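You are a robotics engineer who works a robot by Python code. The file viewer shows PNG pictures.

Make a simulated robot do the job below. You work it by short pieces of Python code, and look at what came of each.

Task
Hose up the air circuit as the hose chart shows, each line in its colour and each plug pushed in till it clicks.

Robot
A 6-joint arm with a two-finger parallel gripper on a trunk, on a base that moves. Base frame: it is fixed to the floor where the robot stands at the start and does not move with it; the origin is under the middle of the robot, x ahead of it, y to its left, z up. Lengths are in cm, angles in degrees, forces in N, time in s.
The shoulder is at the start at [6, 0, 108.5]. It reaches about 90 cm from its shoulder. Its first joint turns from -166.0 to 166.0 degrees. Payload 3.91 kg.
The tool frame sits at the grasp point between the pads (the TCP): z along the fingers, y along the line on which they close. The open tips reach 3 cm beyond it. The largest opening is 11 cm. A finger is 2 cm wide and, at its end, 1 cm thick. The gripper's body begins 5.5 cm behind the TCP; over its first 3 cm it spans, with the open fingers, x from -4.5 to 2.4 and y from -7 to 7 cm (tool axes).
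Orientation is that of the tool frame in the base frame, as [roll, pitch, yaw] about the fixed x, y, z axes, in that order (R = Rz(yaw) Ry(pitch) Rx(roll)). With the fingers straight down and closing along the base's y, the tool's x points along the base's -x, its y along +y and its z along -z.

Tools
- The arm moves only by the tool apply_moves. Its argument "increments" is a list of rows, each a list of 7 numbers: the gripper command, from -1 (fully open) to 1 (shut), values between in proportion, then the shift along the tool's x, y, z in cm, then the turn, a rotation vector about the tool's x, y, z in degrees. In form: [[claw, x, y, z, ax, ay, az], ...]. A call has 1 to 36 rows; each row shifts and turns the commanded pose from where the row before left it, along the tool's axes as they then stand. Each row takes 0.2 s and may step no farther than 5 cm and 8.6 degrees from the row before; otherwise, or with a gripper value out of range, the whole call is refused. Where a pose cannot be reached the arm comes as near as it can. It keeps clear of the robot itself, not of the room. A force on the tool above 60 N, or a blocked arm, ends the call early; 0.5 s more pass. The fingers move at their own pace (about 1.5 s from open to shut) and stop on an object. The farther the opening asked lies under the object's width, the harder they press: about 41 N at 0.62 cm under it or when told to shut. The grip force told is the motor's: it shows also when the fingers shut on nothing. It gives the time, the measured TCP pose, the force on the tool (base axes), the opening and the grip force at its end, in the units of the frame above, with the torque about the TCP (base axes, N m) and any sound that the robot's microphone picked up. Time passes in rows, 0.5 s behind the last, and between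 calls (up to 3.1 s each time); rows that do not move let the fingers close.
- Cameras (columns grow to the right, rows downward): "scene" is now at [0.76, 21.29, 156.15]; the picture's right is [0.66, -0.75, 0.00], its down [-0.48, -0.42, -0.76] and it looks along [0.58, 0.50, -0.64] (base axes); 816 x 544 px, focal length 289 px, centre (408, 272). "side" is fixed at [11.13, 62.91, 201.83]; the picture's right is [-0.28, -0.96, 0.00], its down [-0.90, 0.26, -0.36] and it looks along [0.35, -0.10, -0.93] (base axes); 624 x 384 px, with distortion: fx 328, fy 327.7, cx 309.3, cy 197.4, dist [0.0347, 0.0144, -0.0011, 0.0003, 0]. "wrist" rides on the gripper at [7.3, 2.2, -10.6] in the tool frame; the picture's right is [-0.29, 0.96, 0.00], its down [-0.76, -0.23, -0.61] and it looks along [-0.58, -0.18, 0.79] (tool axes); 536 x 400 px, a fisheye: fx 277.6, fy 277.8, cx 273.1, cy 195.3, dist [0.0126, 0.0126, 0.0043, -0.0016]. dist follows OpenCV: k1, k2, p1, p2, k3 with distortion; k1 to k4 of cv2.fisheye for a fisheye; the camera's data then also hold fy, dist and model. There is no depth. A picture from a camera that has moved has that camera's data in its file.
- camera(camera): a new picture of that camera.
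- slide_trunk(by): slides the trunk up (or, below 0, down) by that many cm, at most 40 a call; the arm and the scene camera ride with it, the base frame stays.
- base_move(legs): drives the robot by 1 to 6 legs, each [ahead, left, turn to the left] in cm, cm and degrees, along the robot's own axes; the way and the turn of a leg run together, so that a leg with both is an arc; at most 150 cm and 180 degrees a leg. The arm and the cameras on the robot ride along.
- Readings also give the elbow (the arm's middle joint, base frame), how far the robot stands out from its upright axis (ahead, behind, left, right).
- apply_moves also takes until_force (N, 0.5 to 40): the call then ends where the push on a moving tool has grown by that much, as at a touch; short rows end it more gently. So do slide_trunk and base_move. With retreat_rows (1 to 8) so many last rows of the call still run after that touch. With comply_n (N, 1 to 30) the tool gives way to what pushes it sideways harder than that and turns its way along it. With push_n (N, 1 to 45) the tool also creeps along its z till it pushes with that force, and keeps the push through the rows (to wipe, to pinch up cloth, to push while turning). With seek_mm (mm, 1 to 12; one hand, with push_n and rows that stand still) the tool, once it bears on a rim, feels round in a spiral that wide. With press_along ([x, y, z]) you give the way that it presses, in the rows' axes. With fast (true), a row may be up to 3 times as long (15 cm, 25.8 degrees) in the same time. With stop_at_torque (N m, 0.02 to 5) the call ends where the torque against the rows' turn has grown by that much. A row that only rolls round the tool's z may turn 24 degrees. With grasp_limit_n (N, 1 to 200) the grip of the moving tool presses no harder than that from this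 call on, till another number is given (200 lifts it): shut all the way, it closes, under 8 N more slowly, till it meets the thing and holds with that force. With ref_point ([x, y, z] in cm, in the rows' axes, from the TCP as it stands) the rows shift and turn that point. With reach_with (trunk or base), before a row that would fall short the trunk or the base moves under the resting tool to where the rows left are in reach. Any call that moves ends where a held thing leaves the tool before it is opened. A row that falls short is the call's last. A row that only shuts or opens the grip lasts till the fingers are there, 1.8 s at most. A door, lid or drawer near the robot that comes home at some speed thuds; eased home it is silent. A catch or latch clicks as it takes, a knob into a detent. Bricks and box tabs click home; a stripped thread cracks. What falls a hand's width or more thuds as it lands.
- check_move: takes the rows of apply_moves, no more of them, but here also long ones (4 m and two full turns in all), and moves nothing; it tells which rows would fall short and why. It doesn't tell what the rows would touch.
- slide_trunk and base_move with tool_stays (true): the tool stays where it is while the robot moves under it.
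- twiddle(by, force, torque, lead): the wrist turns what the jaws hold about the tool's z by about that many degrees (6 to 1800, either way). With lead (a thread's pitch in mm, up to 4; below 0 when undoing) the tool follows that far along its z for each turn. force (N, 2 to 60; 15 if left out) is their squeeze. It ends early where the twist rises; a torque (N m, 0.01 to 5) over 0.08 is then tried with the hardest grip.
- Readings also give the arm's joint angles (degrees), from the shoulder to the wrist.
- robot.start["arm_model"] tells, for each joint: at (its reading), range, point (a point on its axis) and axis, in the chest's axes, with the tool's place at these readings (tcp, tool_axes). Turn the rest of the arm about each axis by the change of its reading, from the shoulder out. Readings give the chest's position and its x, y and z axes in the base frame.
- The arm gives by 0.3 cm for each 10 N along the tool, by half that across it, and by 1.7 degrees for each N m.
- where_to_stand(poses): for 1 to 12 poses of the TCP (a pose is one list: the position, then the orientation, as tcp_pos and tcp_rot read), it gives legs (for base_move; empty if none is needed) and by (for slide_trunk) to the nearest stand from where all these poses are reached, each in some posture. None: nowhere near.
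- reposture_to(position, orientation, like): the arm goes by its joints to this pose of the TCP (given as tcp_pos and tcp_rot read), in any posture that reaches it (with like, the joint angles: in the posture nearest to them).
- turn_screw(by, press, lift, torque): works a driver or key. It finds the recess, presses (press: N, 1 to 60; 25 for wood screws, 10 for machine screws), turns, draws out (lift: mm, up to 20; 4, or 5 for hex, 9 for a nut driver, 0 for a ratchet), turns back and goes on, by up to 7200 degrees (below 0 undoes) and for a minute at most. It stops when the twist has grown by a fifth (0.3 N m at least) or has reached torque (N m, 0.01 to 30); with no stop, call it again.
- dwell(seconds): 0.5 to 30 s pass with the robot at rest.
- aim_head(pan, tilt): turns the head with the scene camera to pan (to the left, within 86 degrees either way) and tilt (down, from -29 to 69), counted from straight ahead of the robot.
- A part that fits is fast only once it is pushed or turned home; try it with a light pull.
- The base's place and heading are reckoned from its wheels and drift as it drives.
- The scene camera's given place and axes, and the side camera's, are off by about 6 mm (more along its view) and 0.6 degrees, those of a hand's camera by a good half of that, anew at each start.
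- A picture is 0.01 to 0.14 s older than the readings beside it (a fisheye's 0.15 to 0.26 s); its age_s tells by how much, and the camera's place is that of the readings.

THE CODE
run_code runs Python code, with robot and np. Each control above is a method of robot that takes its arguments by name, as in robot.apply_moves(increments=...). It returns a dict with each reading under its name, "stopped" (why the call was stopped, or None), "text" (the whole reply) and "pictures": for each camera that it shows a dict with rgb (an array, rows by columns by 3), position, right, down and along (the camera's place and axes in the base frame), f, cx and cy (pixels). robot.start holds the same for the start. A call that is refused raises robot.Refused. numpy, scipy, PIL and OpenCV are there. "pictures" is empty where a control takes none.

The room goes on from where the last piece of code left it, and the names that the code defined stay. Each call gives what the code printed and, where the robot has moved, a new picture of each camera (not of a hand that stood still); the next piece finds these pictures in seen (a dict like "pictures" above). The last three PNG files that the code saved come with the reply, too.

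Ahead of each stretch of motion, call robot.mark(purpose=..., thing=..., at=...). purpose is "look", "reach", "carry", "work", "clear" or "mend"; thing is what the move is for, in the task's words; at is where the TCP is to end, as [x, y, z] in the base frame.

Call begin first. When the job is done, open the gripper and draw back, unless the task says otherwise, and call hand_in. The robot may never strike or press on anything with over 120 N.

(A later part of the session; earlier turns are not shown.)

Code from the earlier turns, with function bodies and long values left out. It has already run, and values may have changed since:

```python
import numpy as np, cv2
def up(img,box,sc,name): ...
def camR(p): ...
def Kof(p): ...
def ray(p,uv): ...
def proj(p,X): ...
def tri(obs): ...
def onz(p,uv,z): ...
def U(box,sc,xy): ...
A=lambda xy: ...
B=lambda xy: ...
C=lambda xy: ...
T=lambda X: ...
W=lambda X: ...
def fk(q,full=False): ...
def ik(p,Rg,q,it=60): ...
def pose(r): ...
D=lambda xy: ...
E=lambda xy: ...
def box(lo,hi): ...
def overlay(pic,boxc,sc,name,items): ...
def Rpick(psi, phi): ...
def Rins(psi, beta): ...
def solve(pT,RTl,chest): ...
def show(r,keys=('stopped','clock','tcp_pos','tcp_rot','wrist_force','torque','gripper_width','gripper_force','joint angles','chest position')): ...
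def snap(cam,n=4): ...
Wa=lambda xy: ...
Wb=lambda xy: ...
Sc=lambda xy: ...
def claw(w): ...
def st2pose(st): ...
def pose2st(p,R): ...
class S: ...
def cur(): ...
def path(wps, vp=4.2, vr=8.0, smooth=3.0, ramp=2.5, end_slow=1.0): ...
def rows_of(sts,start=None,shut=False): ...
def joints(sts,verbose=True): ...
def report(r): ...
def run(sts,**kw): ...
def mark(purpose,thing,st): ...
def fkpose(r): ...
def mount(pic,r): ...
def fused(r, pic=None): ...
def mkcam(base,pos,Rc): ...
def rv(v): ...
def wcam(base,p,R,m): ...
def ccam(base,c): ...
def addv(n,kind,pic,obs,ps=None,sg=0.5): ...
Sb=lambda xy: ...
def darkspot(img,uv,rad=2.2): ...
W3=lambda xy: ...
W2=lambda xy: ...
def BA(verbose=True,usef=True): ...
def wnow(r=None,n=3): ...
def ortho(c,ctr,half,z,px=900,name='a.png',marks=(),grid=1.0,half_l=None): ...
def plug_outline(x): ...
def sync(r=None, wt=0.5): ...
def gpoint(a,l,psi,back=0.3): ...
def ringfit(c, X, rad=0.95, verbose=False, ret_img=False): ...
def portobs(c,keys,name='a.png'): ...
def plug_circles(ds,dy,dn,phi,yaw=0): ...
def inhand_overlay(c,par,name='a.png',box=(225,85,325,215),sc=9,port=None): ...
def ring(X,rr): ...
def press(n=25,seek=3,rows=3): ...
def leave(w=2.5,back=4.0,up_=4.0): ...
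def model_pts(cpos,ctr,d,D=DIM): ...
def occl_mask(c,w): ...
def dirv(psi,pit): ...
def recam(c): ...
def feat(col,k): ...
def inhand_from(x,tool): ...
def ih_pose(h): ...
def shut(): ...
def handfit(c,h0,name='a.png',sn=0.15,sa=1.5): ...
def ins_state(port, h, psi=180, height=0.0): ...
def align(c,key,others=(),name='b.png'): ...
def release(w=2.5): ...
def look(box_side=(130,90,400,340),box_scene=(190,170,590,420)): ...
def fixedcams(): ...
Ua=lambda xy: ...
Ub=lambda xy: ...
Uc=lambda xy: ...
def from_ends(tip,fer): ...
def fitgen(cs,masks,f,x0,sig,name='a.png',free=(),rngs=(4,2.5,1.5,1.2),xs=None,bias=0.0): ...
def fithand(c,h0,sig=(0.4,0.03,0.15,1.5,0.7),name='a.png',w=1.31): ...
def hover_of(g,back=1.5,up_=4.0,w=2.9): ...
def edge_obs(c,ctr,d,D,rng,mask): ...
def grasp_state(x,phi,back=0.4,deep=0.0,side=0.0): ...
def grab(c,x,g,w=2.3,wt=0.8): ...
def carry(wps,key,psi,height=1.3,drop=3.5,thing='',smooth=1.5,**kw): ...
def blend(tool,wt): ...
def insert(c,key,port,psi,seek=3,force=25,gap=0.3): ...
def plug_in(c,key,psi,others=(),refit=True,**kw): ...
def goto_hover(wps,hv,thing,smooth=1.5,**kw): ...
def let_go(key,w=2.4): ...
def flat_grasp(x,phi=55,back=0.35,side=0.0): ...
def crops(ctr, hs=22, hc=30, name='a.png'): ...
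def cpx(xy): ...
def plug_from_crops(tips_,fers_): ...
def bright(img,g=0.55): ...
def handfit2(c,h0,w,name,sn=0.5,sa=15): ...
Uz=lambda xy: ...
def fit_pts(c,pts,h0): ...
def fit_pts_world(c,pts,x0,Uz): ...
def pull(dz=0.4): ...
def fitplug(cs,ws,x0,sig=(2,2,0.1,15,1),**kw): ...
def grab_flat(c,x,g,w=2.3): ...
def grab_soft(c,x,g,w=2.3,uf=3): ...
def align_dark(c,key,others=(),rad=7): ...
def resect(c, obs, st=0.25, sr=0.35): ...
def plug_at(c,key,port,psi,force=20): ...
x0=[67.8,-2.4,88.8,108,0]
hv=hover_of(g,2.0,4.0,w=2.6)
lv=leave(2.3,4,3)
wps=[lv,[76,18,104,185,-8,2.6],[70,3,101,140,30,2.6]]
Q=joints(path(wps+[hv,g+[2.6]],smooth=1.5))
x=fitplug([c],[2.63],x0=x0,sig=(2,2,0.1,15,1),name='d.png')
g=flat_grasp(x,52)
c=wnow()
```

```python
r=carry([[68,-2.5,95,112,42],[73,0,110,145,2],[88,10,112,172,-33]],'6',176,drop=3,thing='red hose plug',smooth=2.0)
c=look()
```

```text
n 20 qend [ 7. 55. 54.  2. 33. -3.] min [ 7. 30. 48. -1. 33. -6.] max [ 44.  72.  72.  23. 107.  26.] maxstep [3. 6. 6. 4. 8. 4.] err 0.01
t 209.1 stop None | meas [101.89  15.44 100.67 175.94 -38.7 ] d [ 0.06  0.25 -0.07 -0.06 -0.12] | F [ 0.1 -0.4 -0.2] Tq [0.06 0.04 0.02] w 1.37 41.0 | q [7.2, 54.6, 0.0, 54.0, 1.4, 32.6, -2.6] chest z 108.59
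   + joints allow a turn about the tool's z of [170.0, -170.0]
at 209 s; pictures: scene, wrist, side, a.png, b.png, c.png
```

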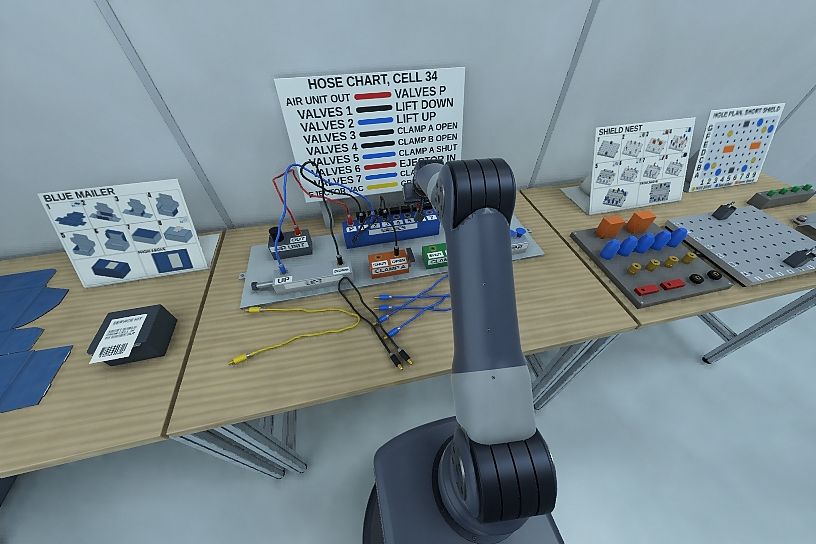

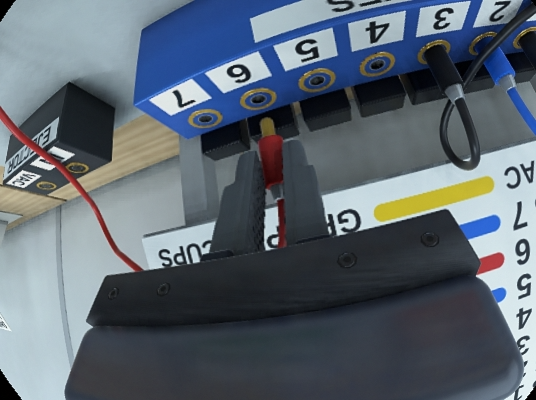

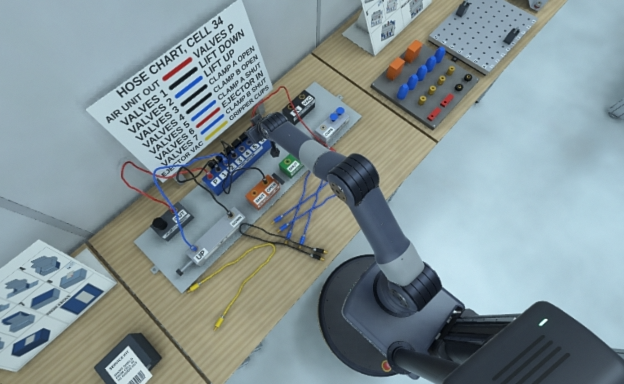

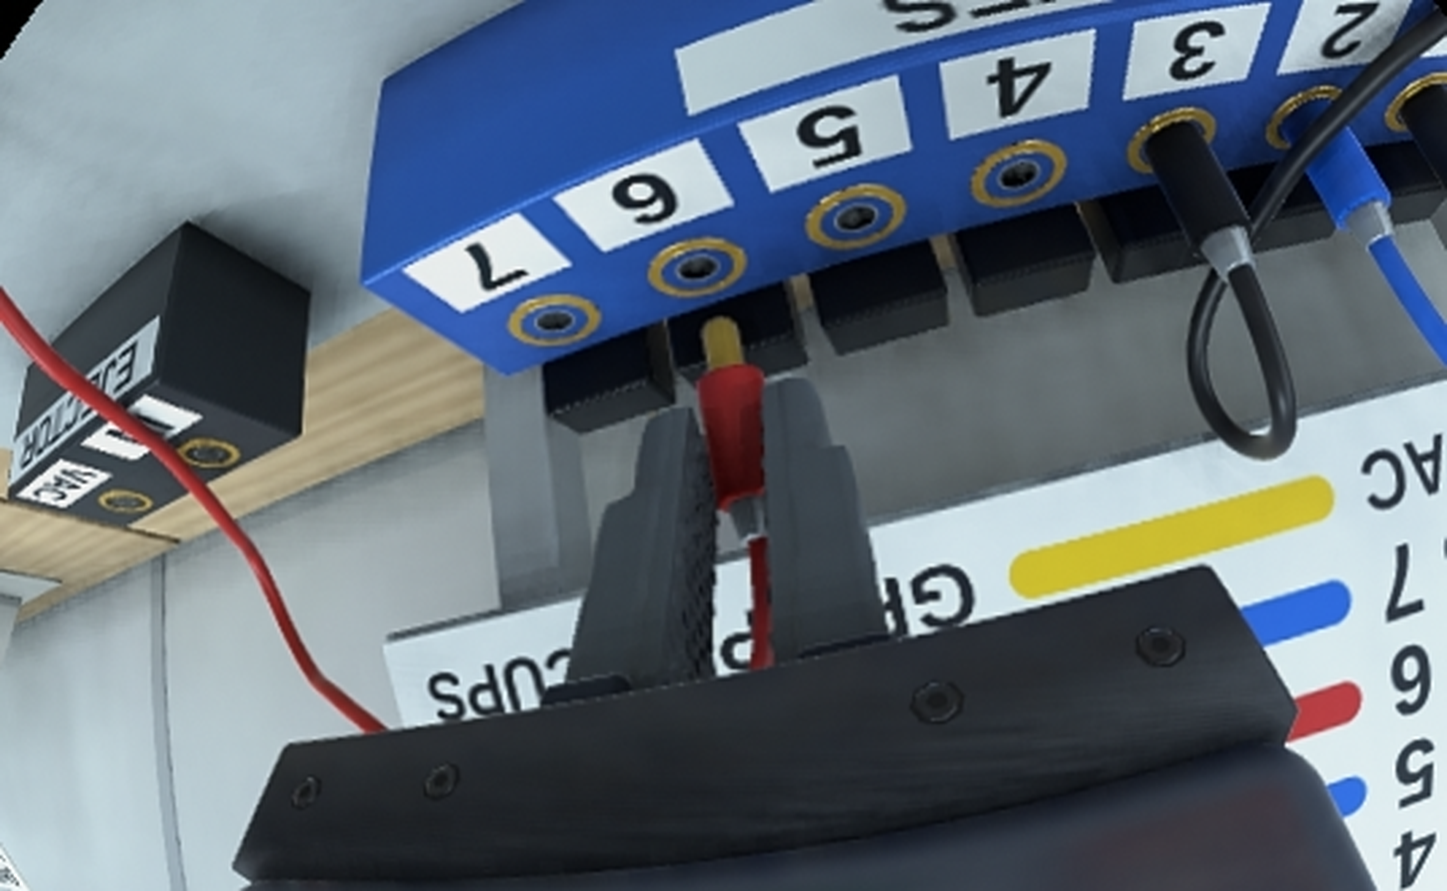

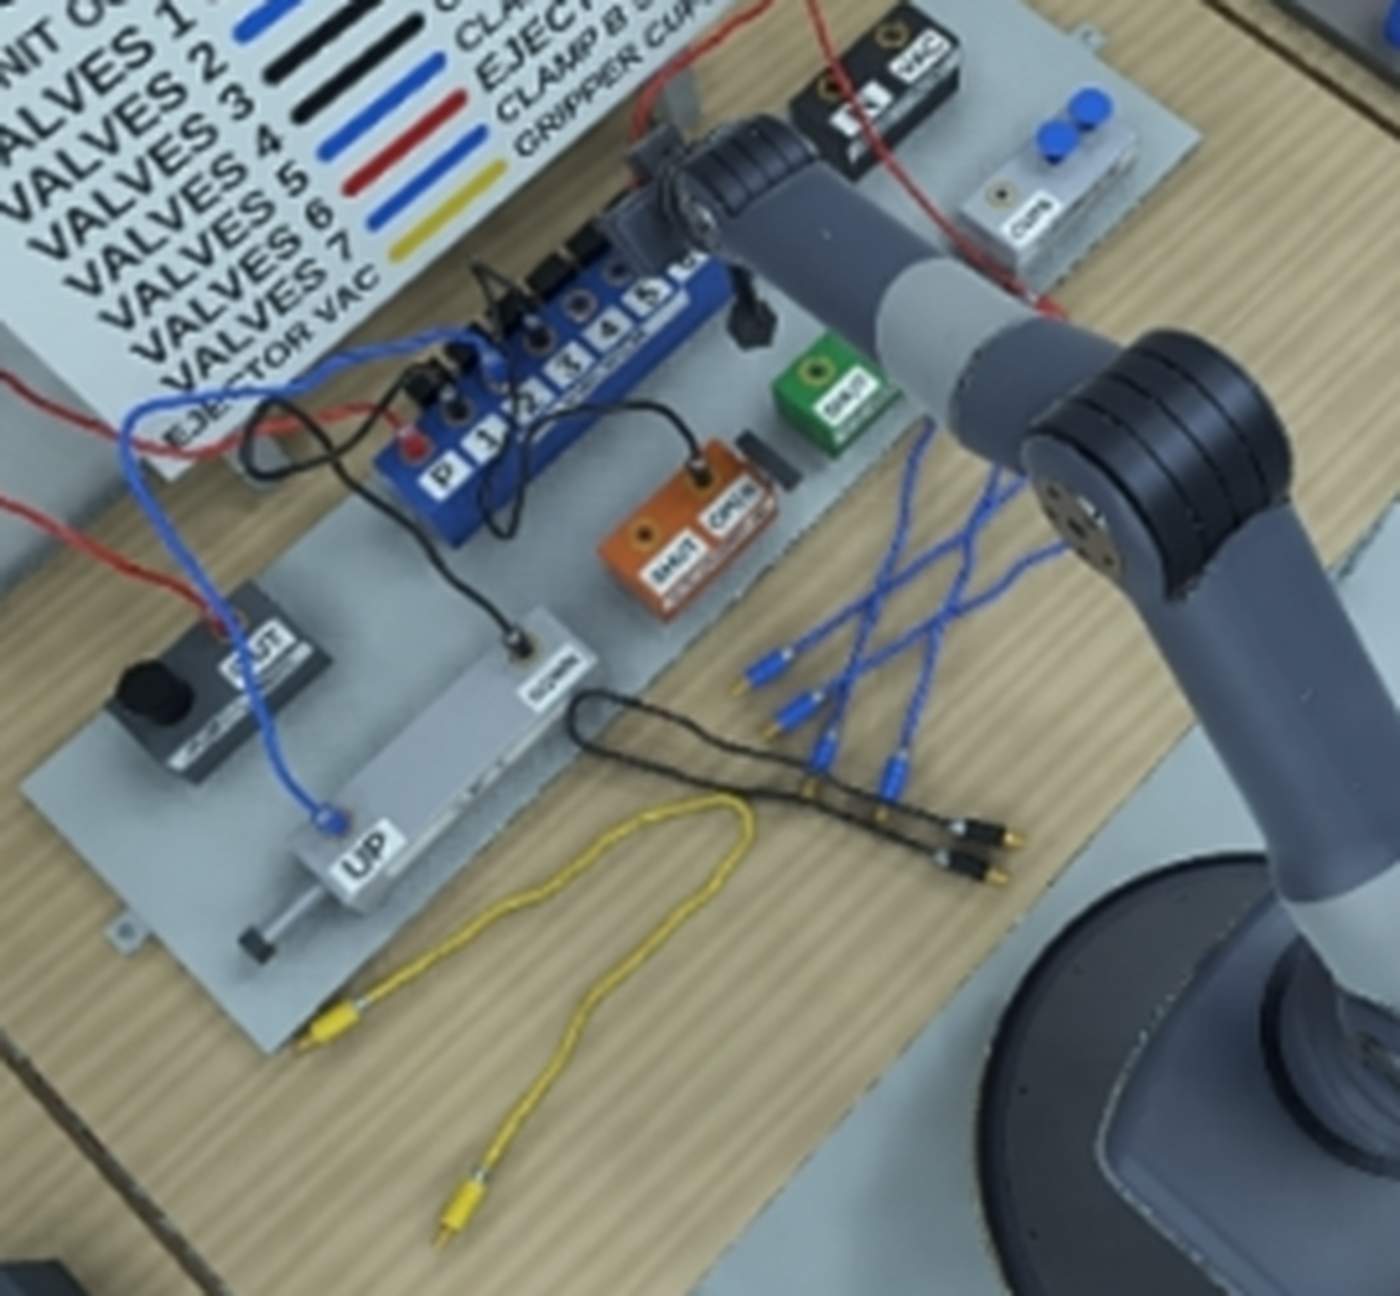

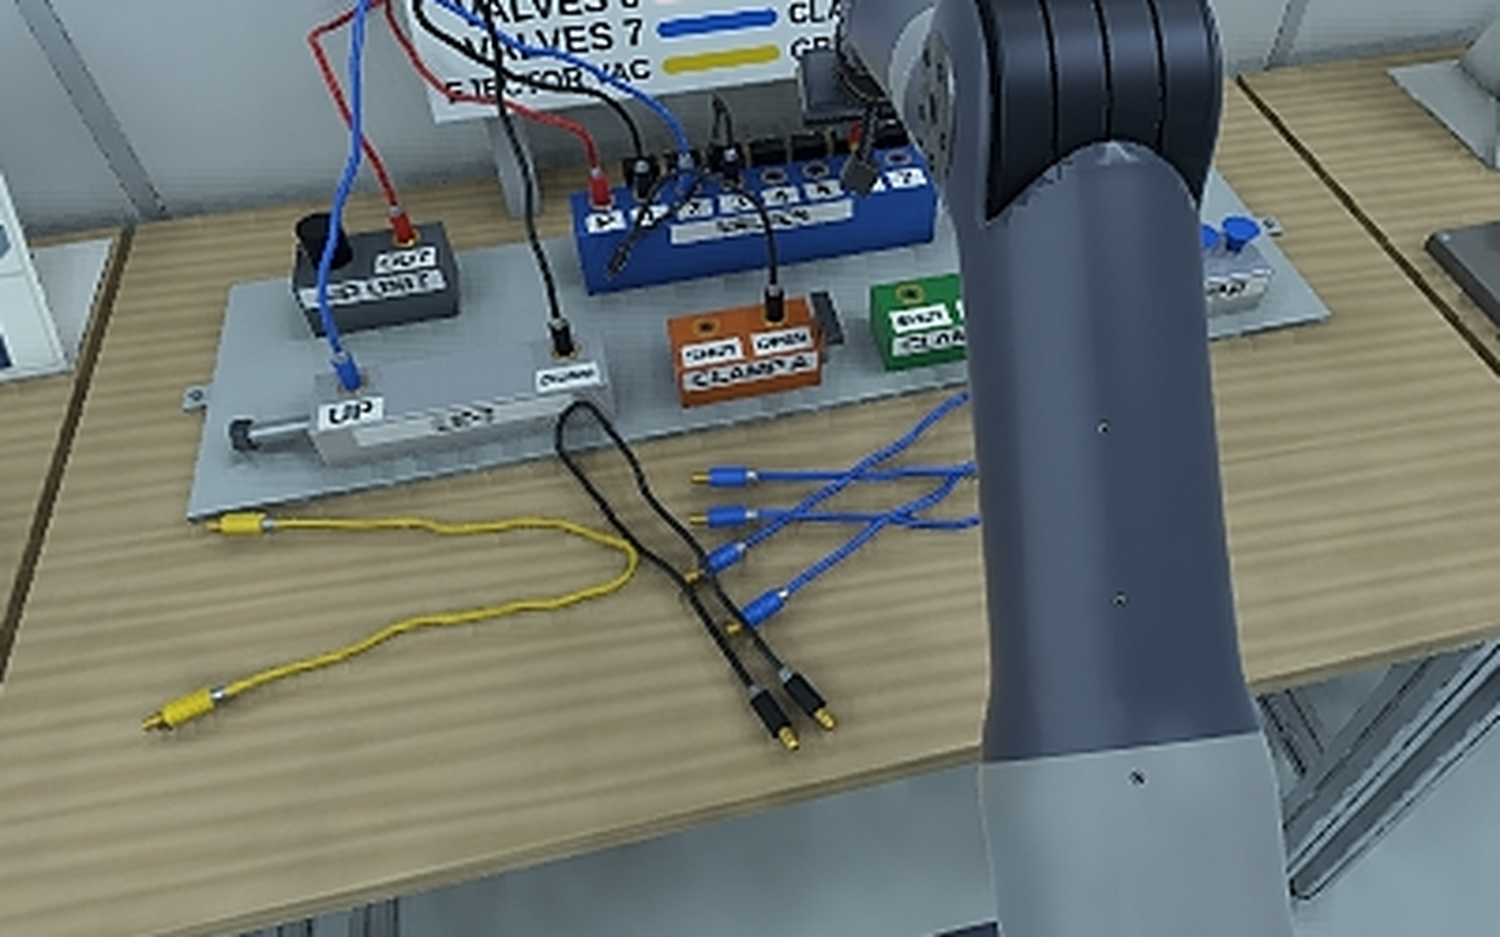

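```python
c=wnow()
ok=plug_in(c,'6',176,others=('5','7','4'),force=20);print(ok,S.h.round(2))
c=look(box_side=(200,70,400,230))
```

```text
fit [ 0.423 -0.012  0.155 51.057  0.292  0.042] +- [0.026 0.011 0.049 0.555 0.24  0.094] pts [37]
6 [259.   98.7] [-0.18  0.22] 60.0 0.99
5 [316.7  80.3] [-0.18  0.07] 60.0 0.99
7 [205.4 118.5] [-0.18  0.26] 60.0 0.99
4 [377.9  64. ] [-0.18  0.06] 60.0 0.99
port shift [ 0.07  0.15 -0.17]
corr [-0.01 -0.12 -1.21  0.1  -0.26]
t 210.0 stop None | meas [101.87  15.15  99.49 175.68 -38.7 ] d [-0.03 -0.15 -0.07 -0.32  0.24] | F [ 0.3 -0.8 -0.9] Tq [-0.    0.01  0.02] w 1.37 40.9 | q [7.5, 55.6, 0.0, 54.6, 1.8, 31.1, -3.1] chest z 108.59
   + joints allow a turn about the tool's z of [170.0, -170.0]
t 213.2 stop stopped in row 3: it sank and bears again, or is held from two sides; the commanded pose is now the measured one | meas [101.77  15.24  98.05 176.   -40.6 ] d [-0.13 -0.06 -1.51  0.   -1.66] | F [-2.6 -0.5  2.3] Tq [-0.    0.04 -0.02] w 1.37 40.7 | q [7.5, 55.9, 0.0, 57.5, 2.8, 26.0, -4.2] chest z 108.56
   + mean force [-1.93, -0.93, 7.92]
   + joints allow a turn about the tool's z of [170.0, -170.0]
   + the tool went since the first touch [-0.18, -0.06, -1.38]
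   + heard snap
   + stopped in row 3 it sank and bears again, or is held from two sides; the commanded pose is now the measured one
depth 1.21 lateral [-0.13 -0.06] heard snap
t 213.9 stop None | meas [101.78  15.25  98.04 175.94 -40.3 ] d [ 0.01  0.01 -0.33 -0.06  0.3 ] | F [-2.1 -1.4 -2.8] Tq [-0.    0.15 -0.03] w 1.37 40.6 | q [7.5, 56.0, 0.0, 57.3, 2.6, 26.4, -4.0] chest z 108.58
   + joints allow a turn about the tool's z of [170.0, -170.0]
PULL rose -0.01 Fz -2.8
True [ 0.42 -0.01  0.16 51.06  0.29]
at 214 s; pictures: scene, wrist, side, a.png, b.png, c.png
```

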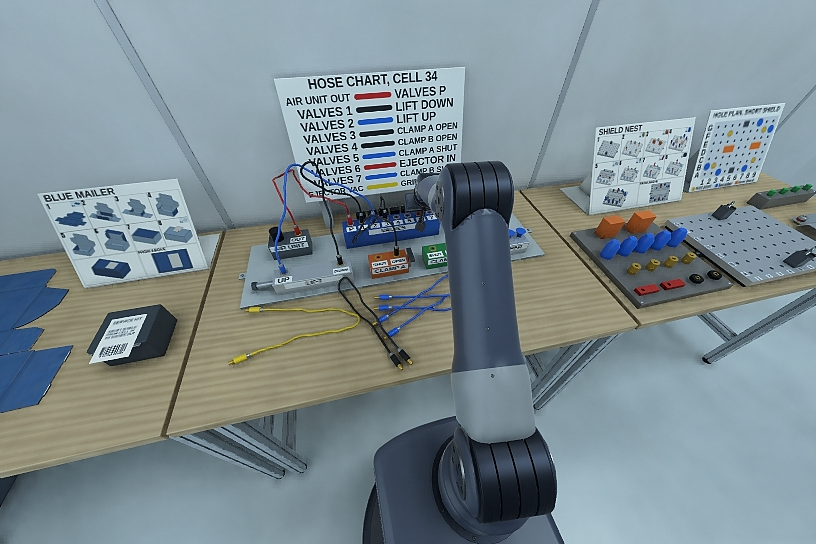

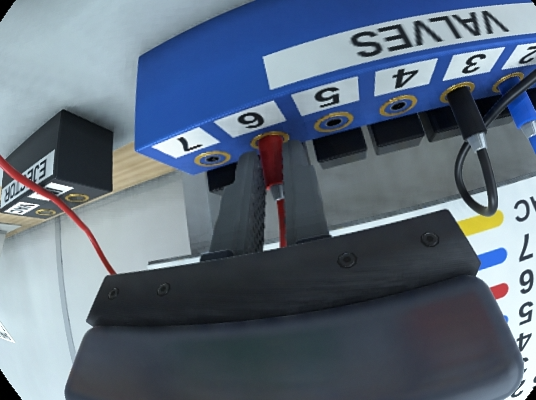

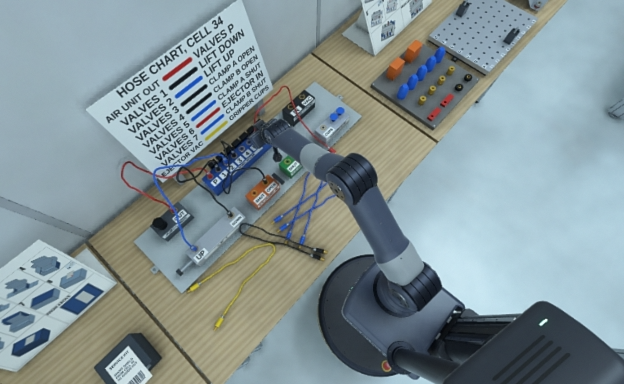

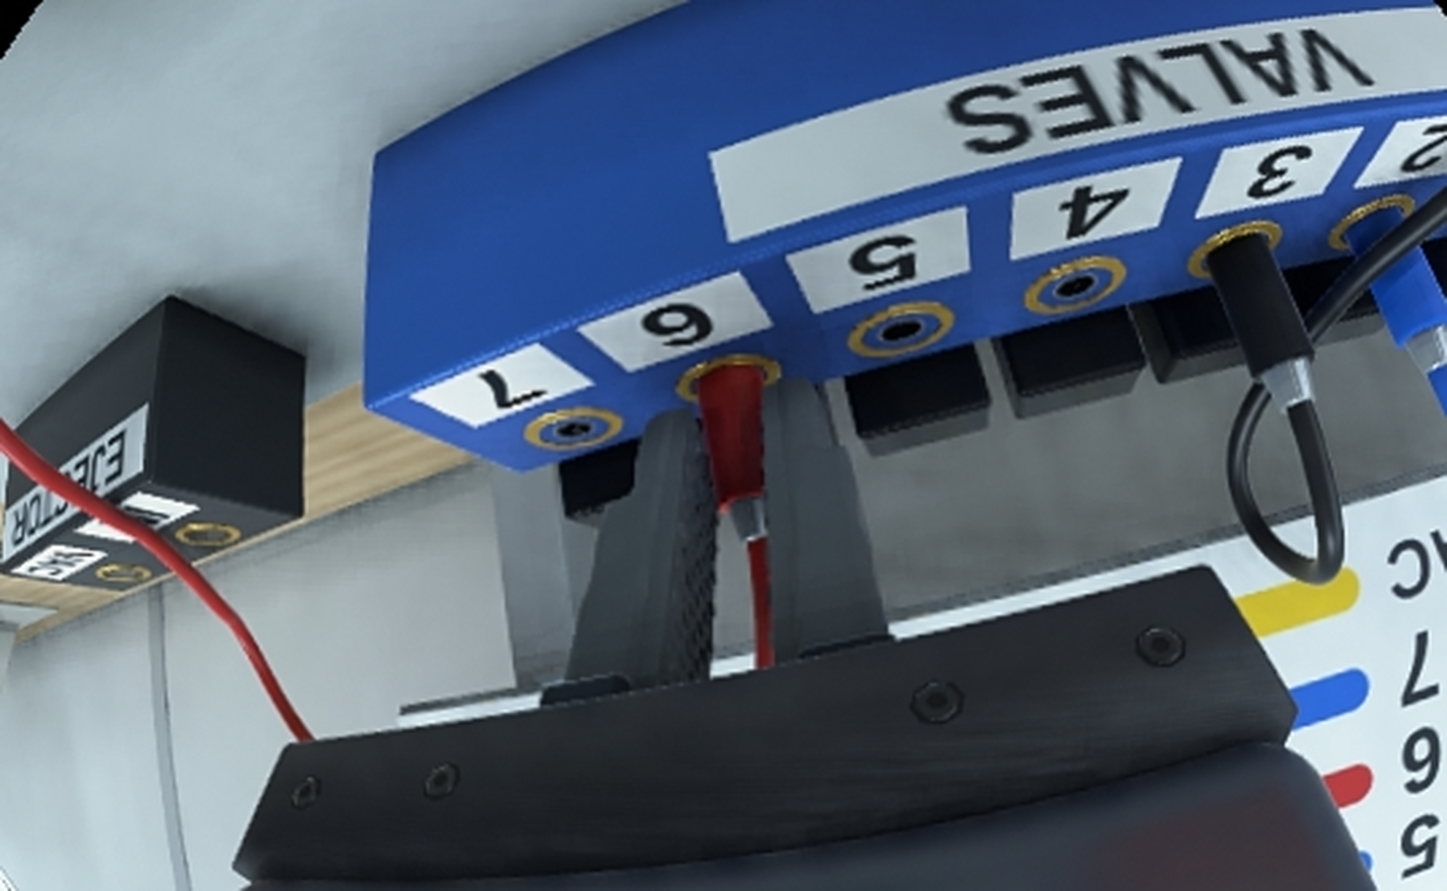

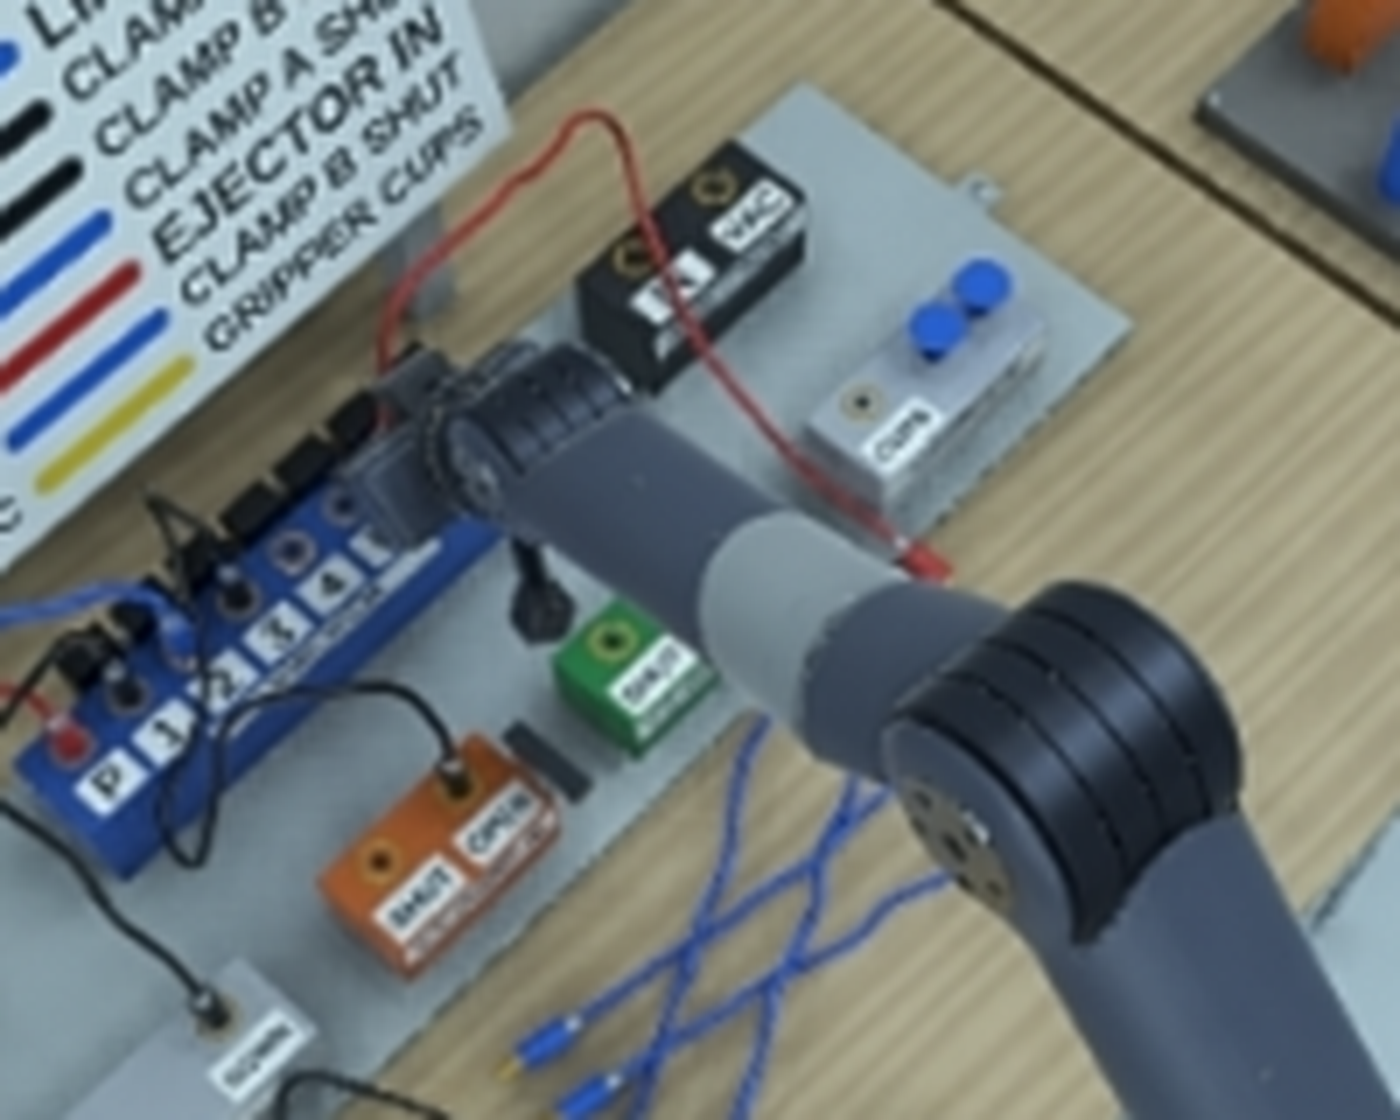

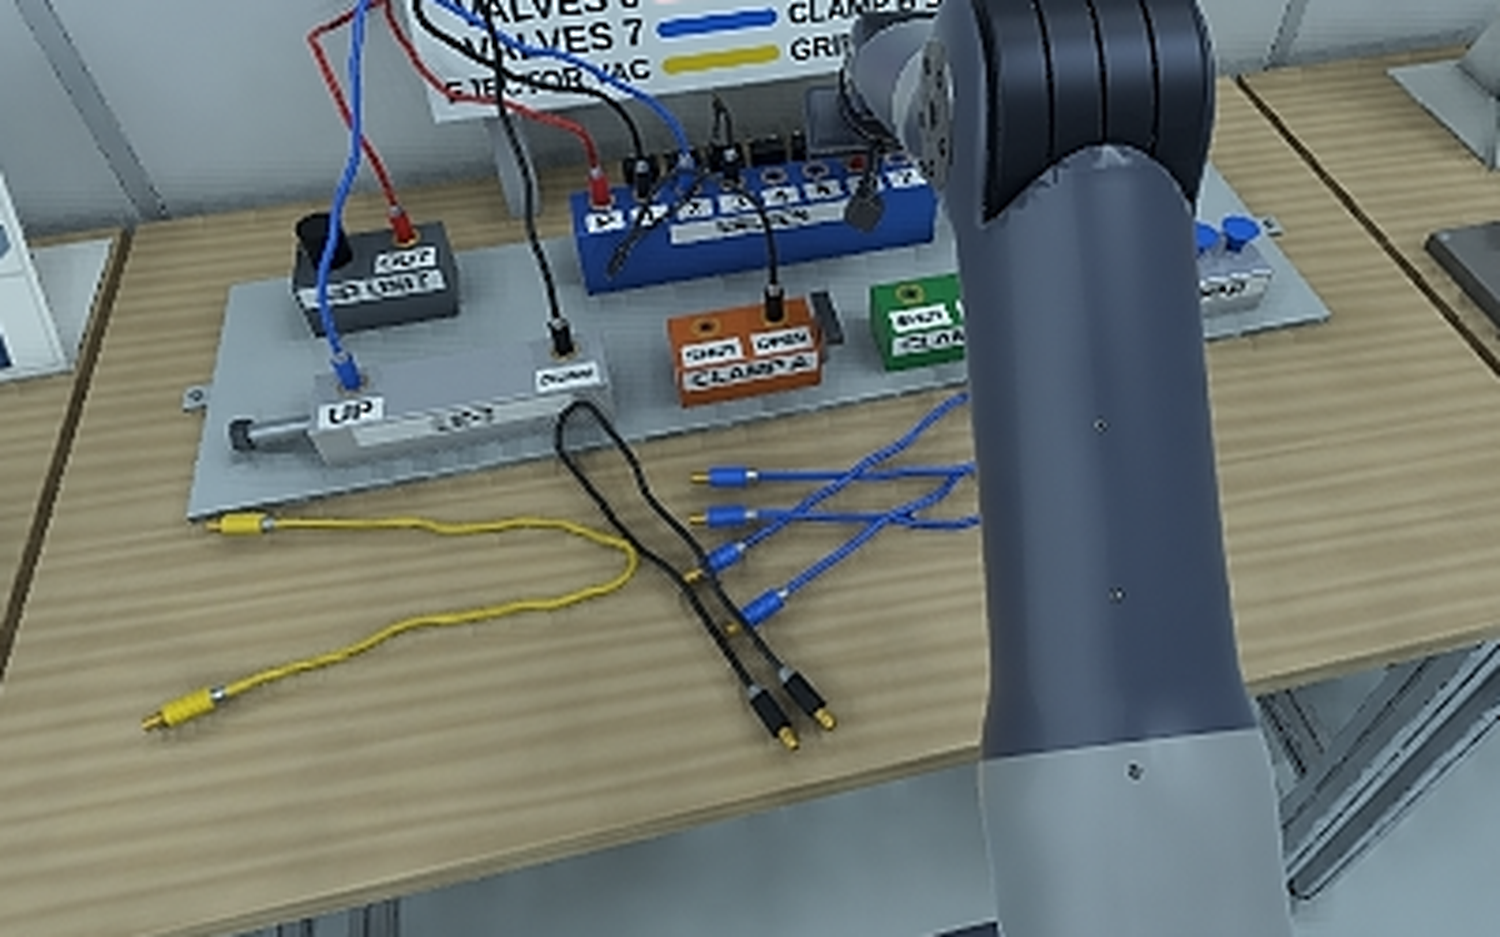

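```python
sd,sc=fixedcams()
f=lambda x,y:(200+x/7-.5,70+y/7-.5)
for z in (89.5,90.5,91.5):print('fer',z,T(onz(sd,f(903,546),z)).round(2),'shoulder',T(onz(sd,f(945,575),z-1.2)).round(2))
# hose points: intersect the side camera's hose curve with rays of the hand camera
def curve3(cA,ptsA,cB,ptsB):
    B=np.array(ptsB,float);t=np.linspace(0,len(B)-1,200);Bi=np.c_[np.interp(t,range(len(B)),B[:,0]),np.interp(t,range(len(B)),B[:,1])]
    out=[]
    for q in ptsA:
        o,d=ray(cA,q);s=np.linspace(5,140,1400);X=o+s[:,None]*d;ok=(X[:,2]>88)&(X[:,2]<135);X=X[ok]
        uv=proj(cB,X);D=np.linalg.norm(uv[:,None]-Bi[None],axis=2).min(1);i=D.argmin();out.append(T(X[i]));print(T(X[i]).round(1),round(D[i],1))
    return out
sp=[f(*q) for q in [(385,350),(420,270),(520,185),(590,115),(630,160),(660,260),(700,345),(760,425),(820,480),(903,546)]]
wp=[(q[0]/2.7,q[1]/2.7) for q in [(0,430),(100,512),(175,565),(235,625),(300,735)]]
_=curve3(c,wp,sd,sp)
```

```text
fer 89.5 [80.79 -2.17 89.5 ] shoulder [78.25 -2.95 88.3 ]
fer 90.5 [80.46 -1.72 90.5 ] shoulder [77.94 -2.49 89.3 ]
fer 91.5 [80.12 -1.27 91.5 ] shoulder [77.63 -2.04 90.3 ]
[93.6 -1.1 94.4] 0.2
[97.3 -2.  95.6] 0.2
[101.1  -3.8  96.2] 0.1
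[105.2  -6.2  97.5] 0.1
[106.1  -3.8 101.9] 0.1
at 214 s; pictures: none, as the robot has not moved
```

```python
let_go('6',2.3)
hv=[79.5,-2.0,96.3,195,17,2.6]
r=goto_hover([leave(2.3,4,3),[88,12,106,180,-25,2.6],[79.5,3,103,190,5,2.6]],hv,'far plug of the red hose')
c=look(box_side=(200,70,400,230))
crops([79,-2,90],hs=18,hc=24,name='d.png')
```

```text
t 214.7 stop None | meas [101.84  15.4   98.2  176.13 -40.5 ] d [ 0.06  0.16 -0.17  0.13  0.1 ] | F [ 0.2  0.1 -0.1] Tq [-0.03  0.02 -0.01] w 2.32 0.0 | q [7.6, 55.9, 0.0, 57.2, 3.1, 26.4, -4.4] chest z 108.6
   + mean force [-0.75, -0.62, -1.18]
   + joints allow a turn about the tool's z of [170.0, -170.0]
n 12 qend [ 23.  59.  46. -10.  89. -35.] min [  7.  37.  46. -10.  25. -35.] max [23. 59. 70.  7. 89. -4.] maxstep [ 3.  7.  5.  4. 10.  4.] err 0.0
t 217.5 stop None | meas [ 79.61  -2.34  96.19 194.77  17.  ] d [ 0.11 -0.34 -0.11 -0.23  0.  ] | F [-0.4  0.   0.7] Tq [ 0.03 -0.03 -0.02] w 2.54 0.0 | q [23.7, 59.3, 0.0, 44.9, -9.9, 89.6, -35.6] chest z 108.6
   + joints allow a turn about the tool's z of [200.0, -130.0]
at 217 s; pictures: scene, wrist, side, b.png, c.png, d.png
```

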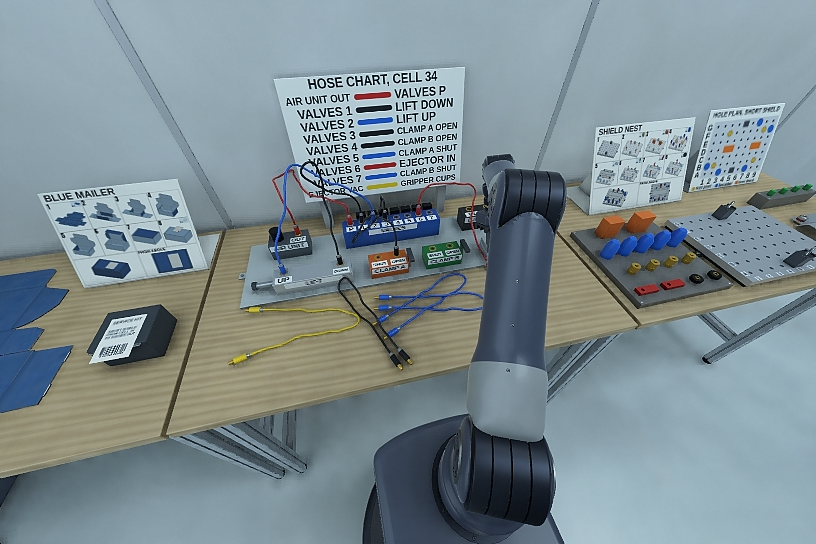

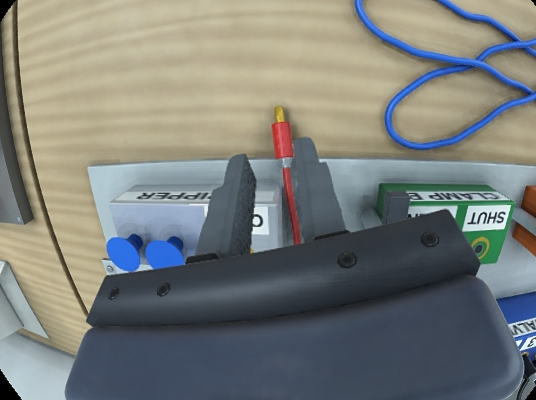

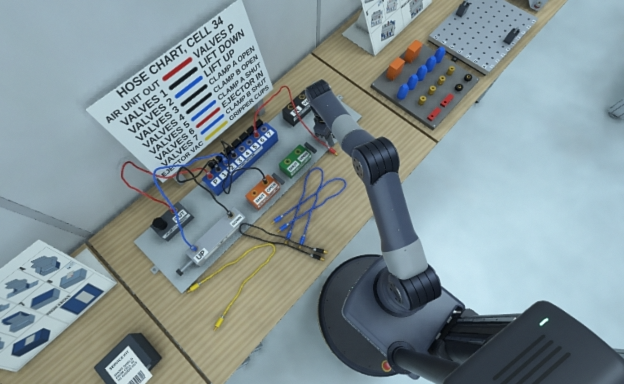

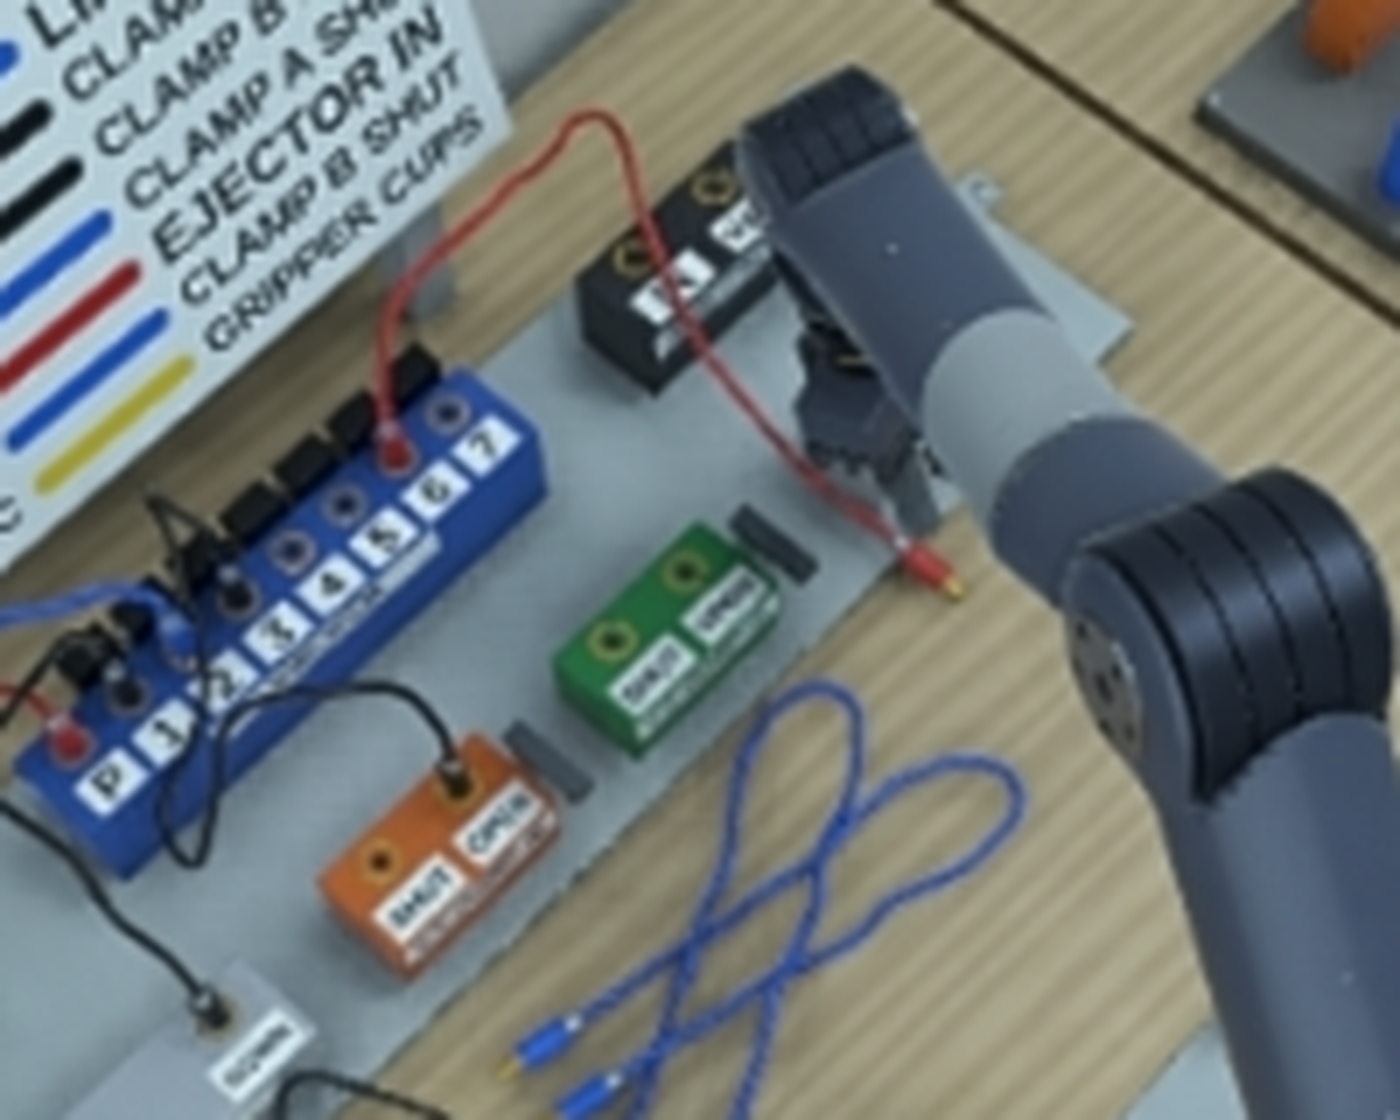

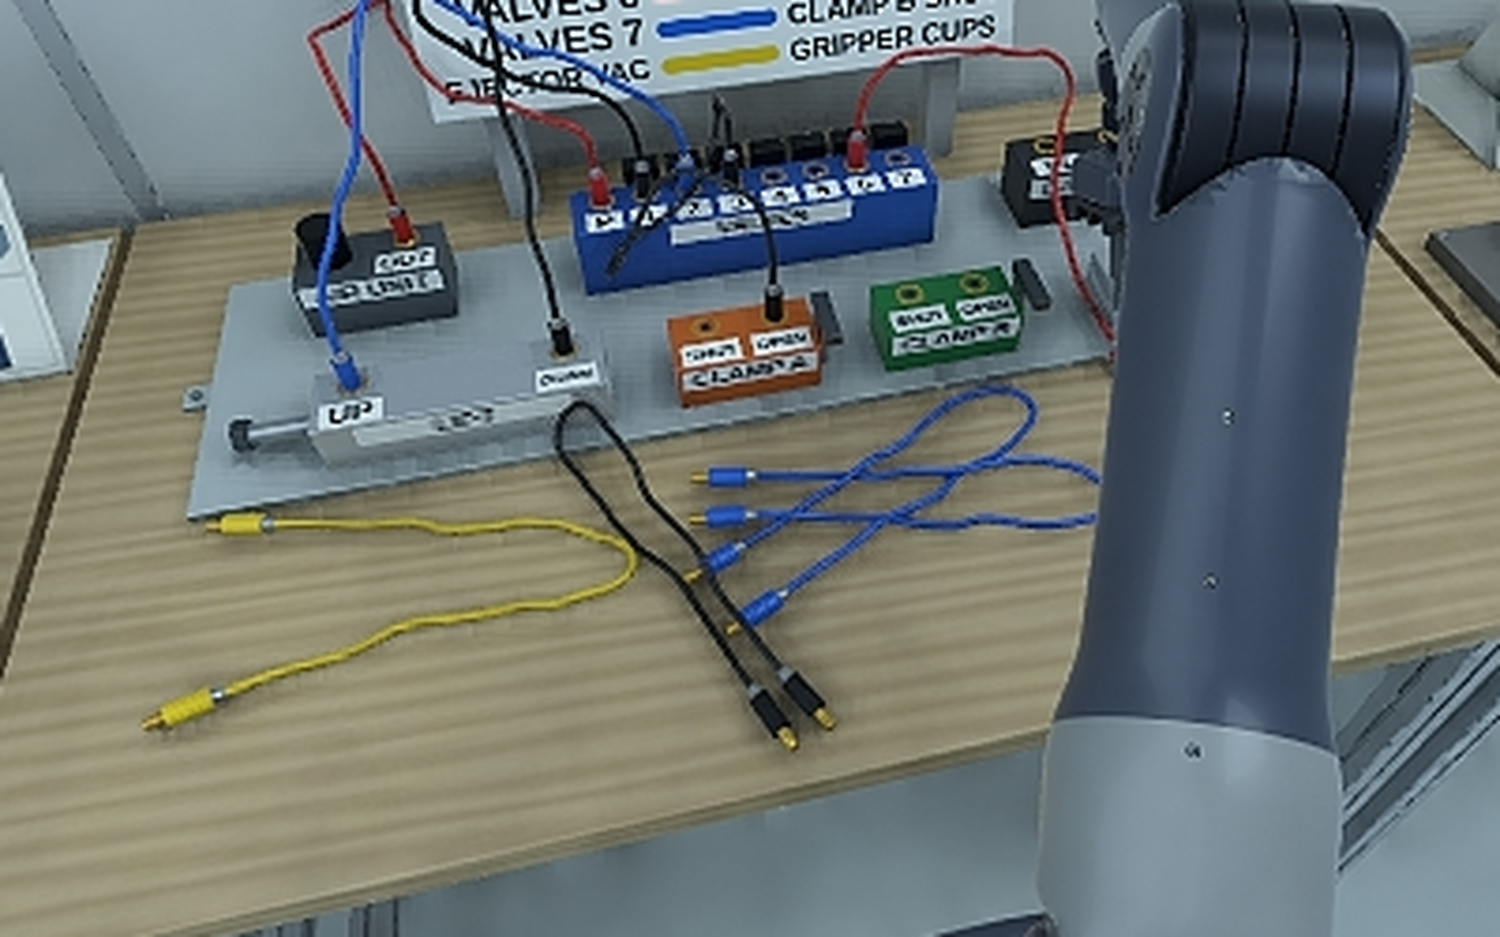

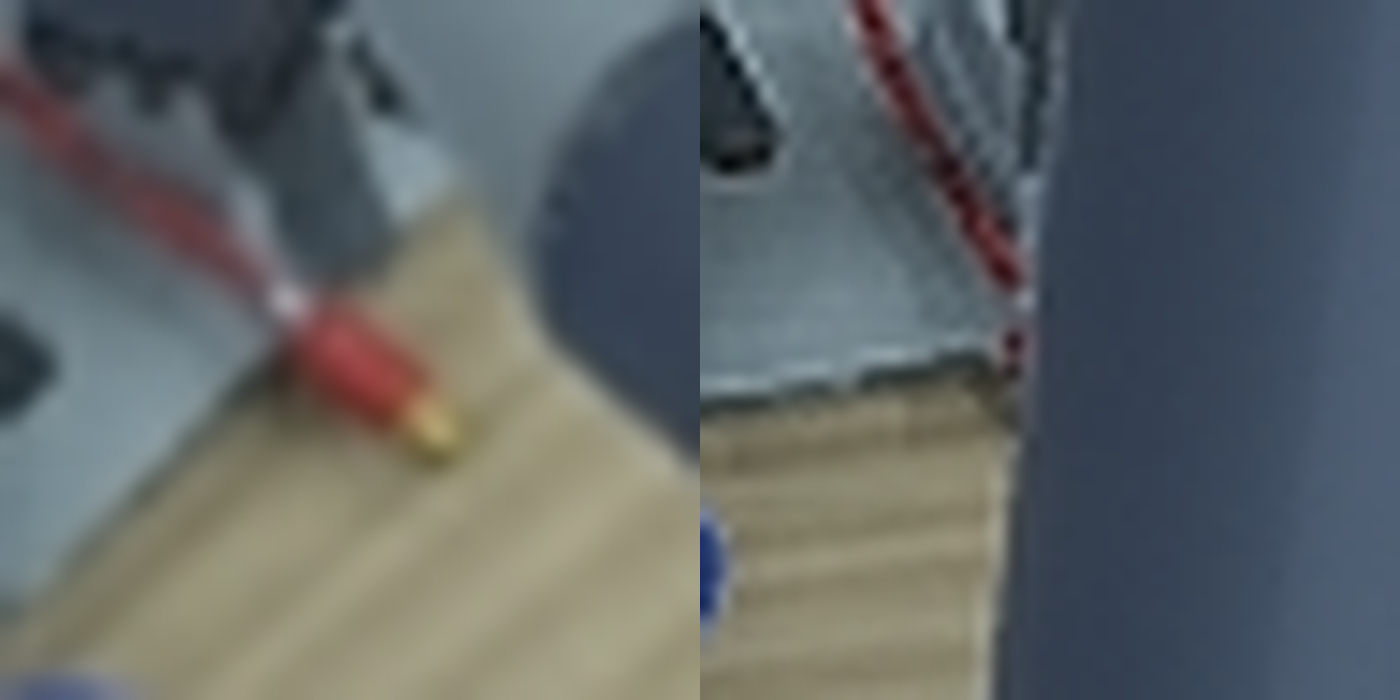

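```python
sd,sc=fixedcams()
tp,e1=tri([cpx((457,455)),(c,(279.3,106))]);fr,e2=tri([cpx((287,298)),(c,(286.5,163))]);x0,L=from_ends(tp,fr);print(T(tp),T(fr),x0,L,e1,e2)
x=fitplug([c],[2.54],x0=list(x0),sig=(1,1,0.3,10,6),name='a.png')
print('tip-on-table z',88.4+2.53*np.sin(np.radians(-x[4])))
up(c['rgb'],(80,90,536,280),3,'b.png')
# lever of clamp B, gripper block corners
k=7;f=lambda x,y:(200+x/k-.5,70+y/k-.5)
kk=1500/400;fs=lambda x,y:(190+x/kk-.5,170+y/kk-.5)
for a,b in [((745,508),(1029,258)),((730,523),(1013,262)),((817,563),(1050,297)),((803,578),(1034,300))]:
    X,e=tri([(sd,f(*a)),(sc,fs(*b))]);print('lever',T(X).round(2),np.round(e,2))
```

```text
[76.59336203 -2.62250091 88.15226872] [80.85722881 -2.03414109 90.14083521] [ 79.01486905  -2.28836349  89.28160225 187.85648146 -24.7968762 ] 4.741426348984535 [0.029964925200745517, 0.02996492520072339] [0.028675232477406932, 0.02867523247740462]
fit [ 79.197  -2.356  89.66  187.131 -20.844   0.   ] +- [0.023 0.016 0.16  0.575 1.499 0.001] pts [54]
tip-on-table z 89.3002409476627
lever [86.08  4.73 96.3 ] [0.14 0.14]
lever [86.14  5.95 96.09] [0.03 0.03]
lever [80.96  4.82 96.7 ] [0.04 0.04]
lever [80.89  6.08 96.74] [0.06 0.06]
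at 217 s; pictures: a.png, b.png
```

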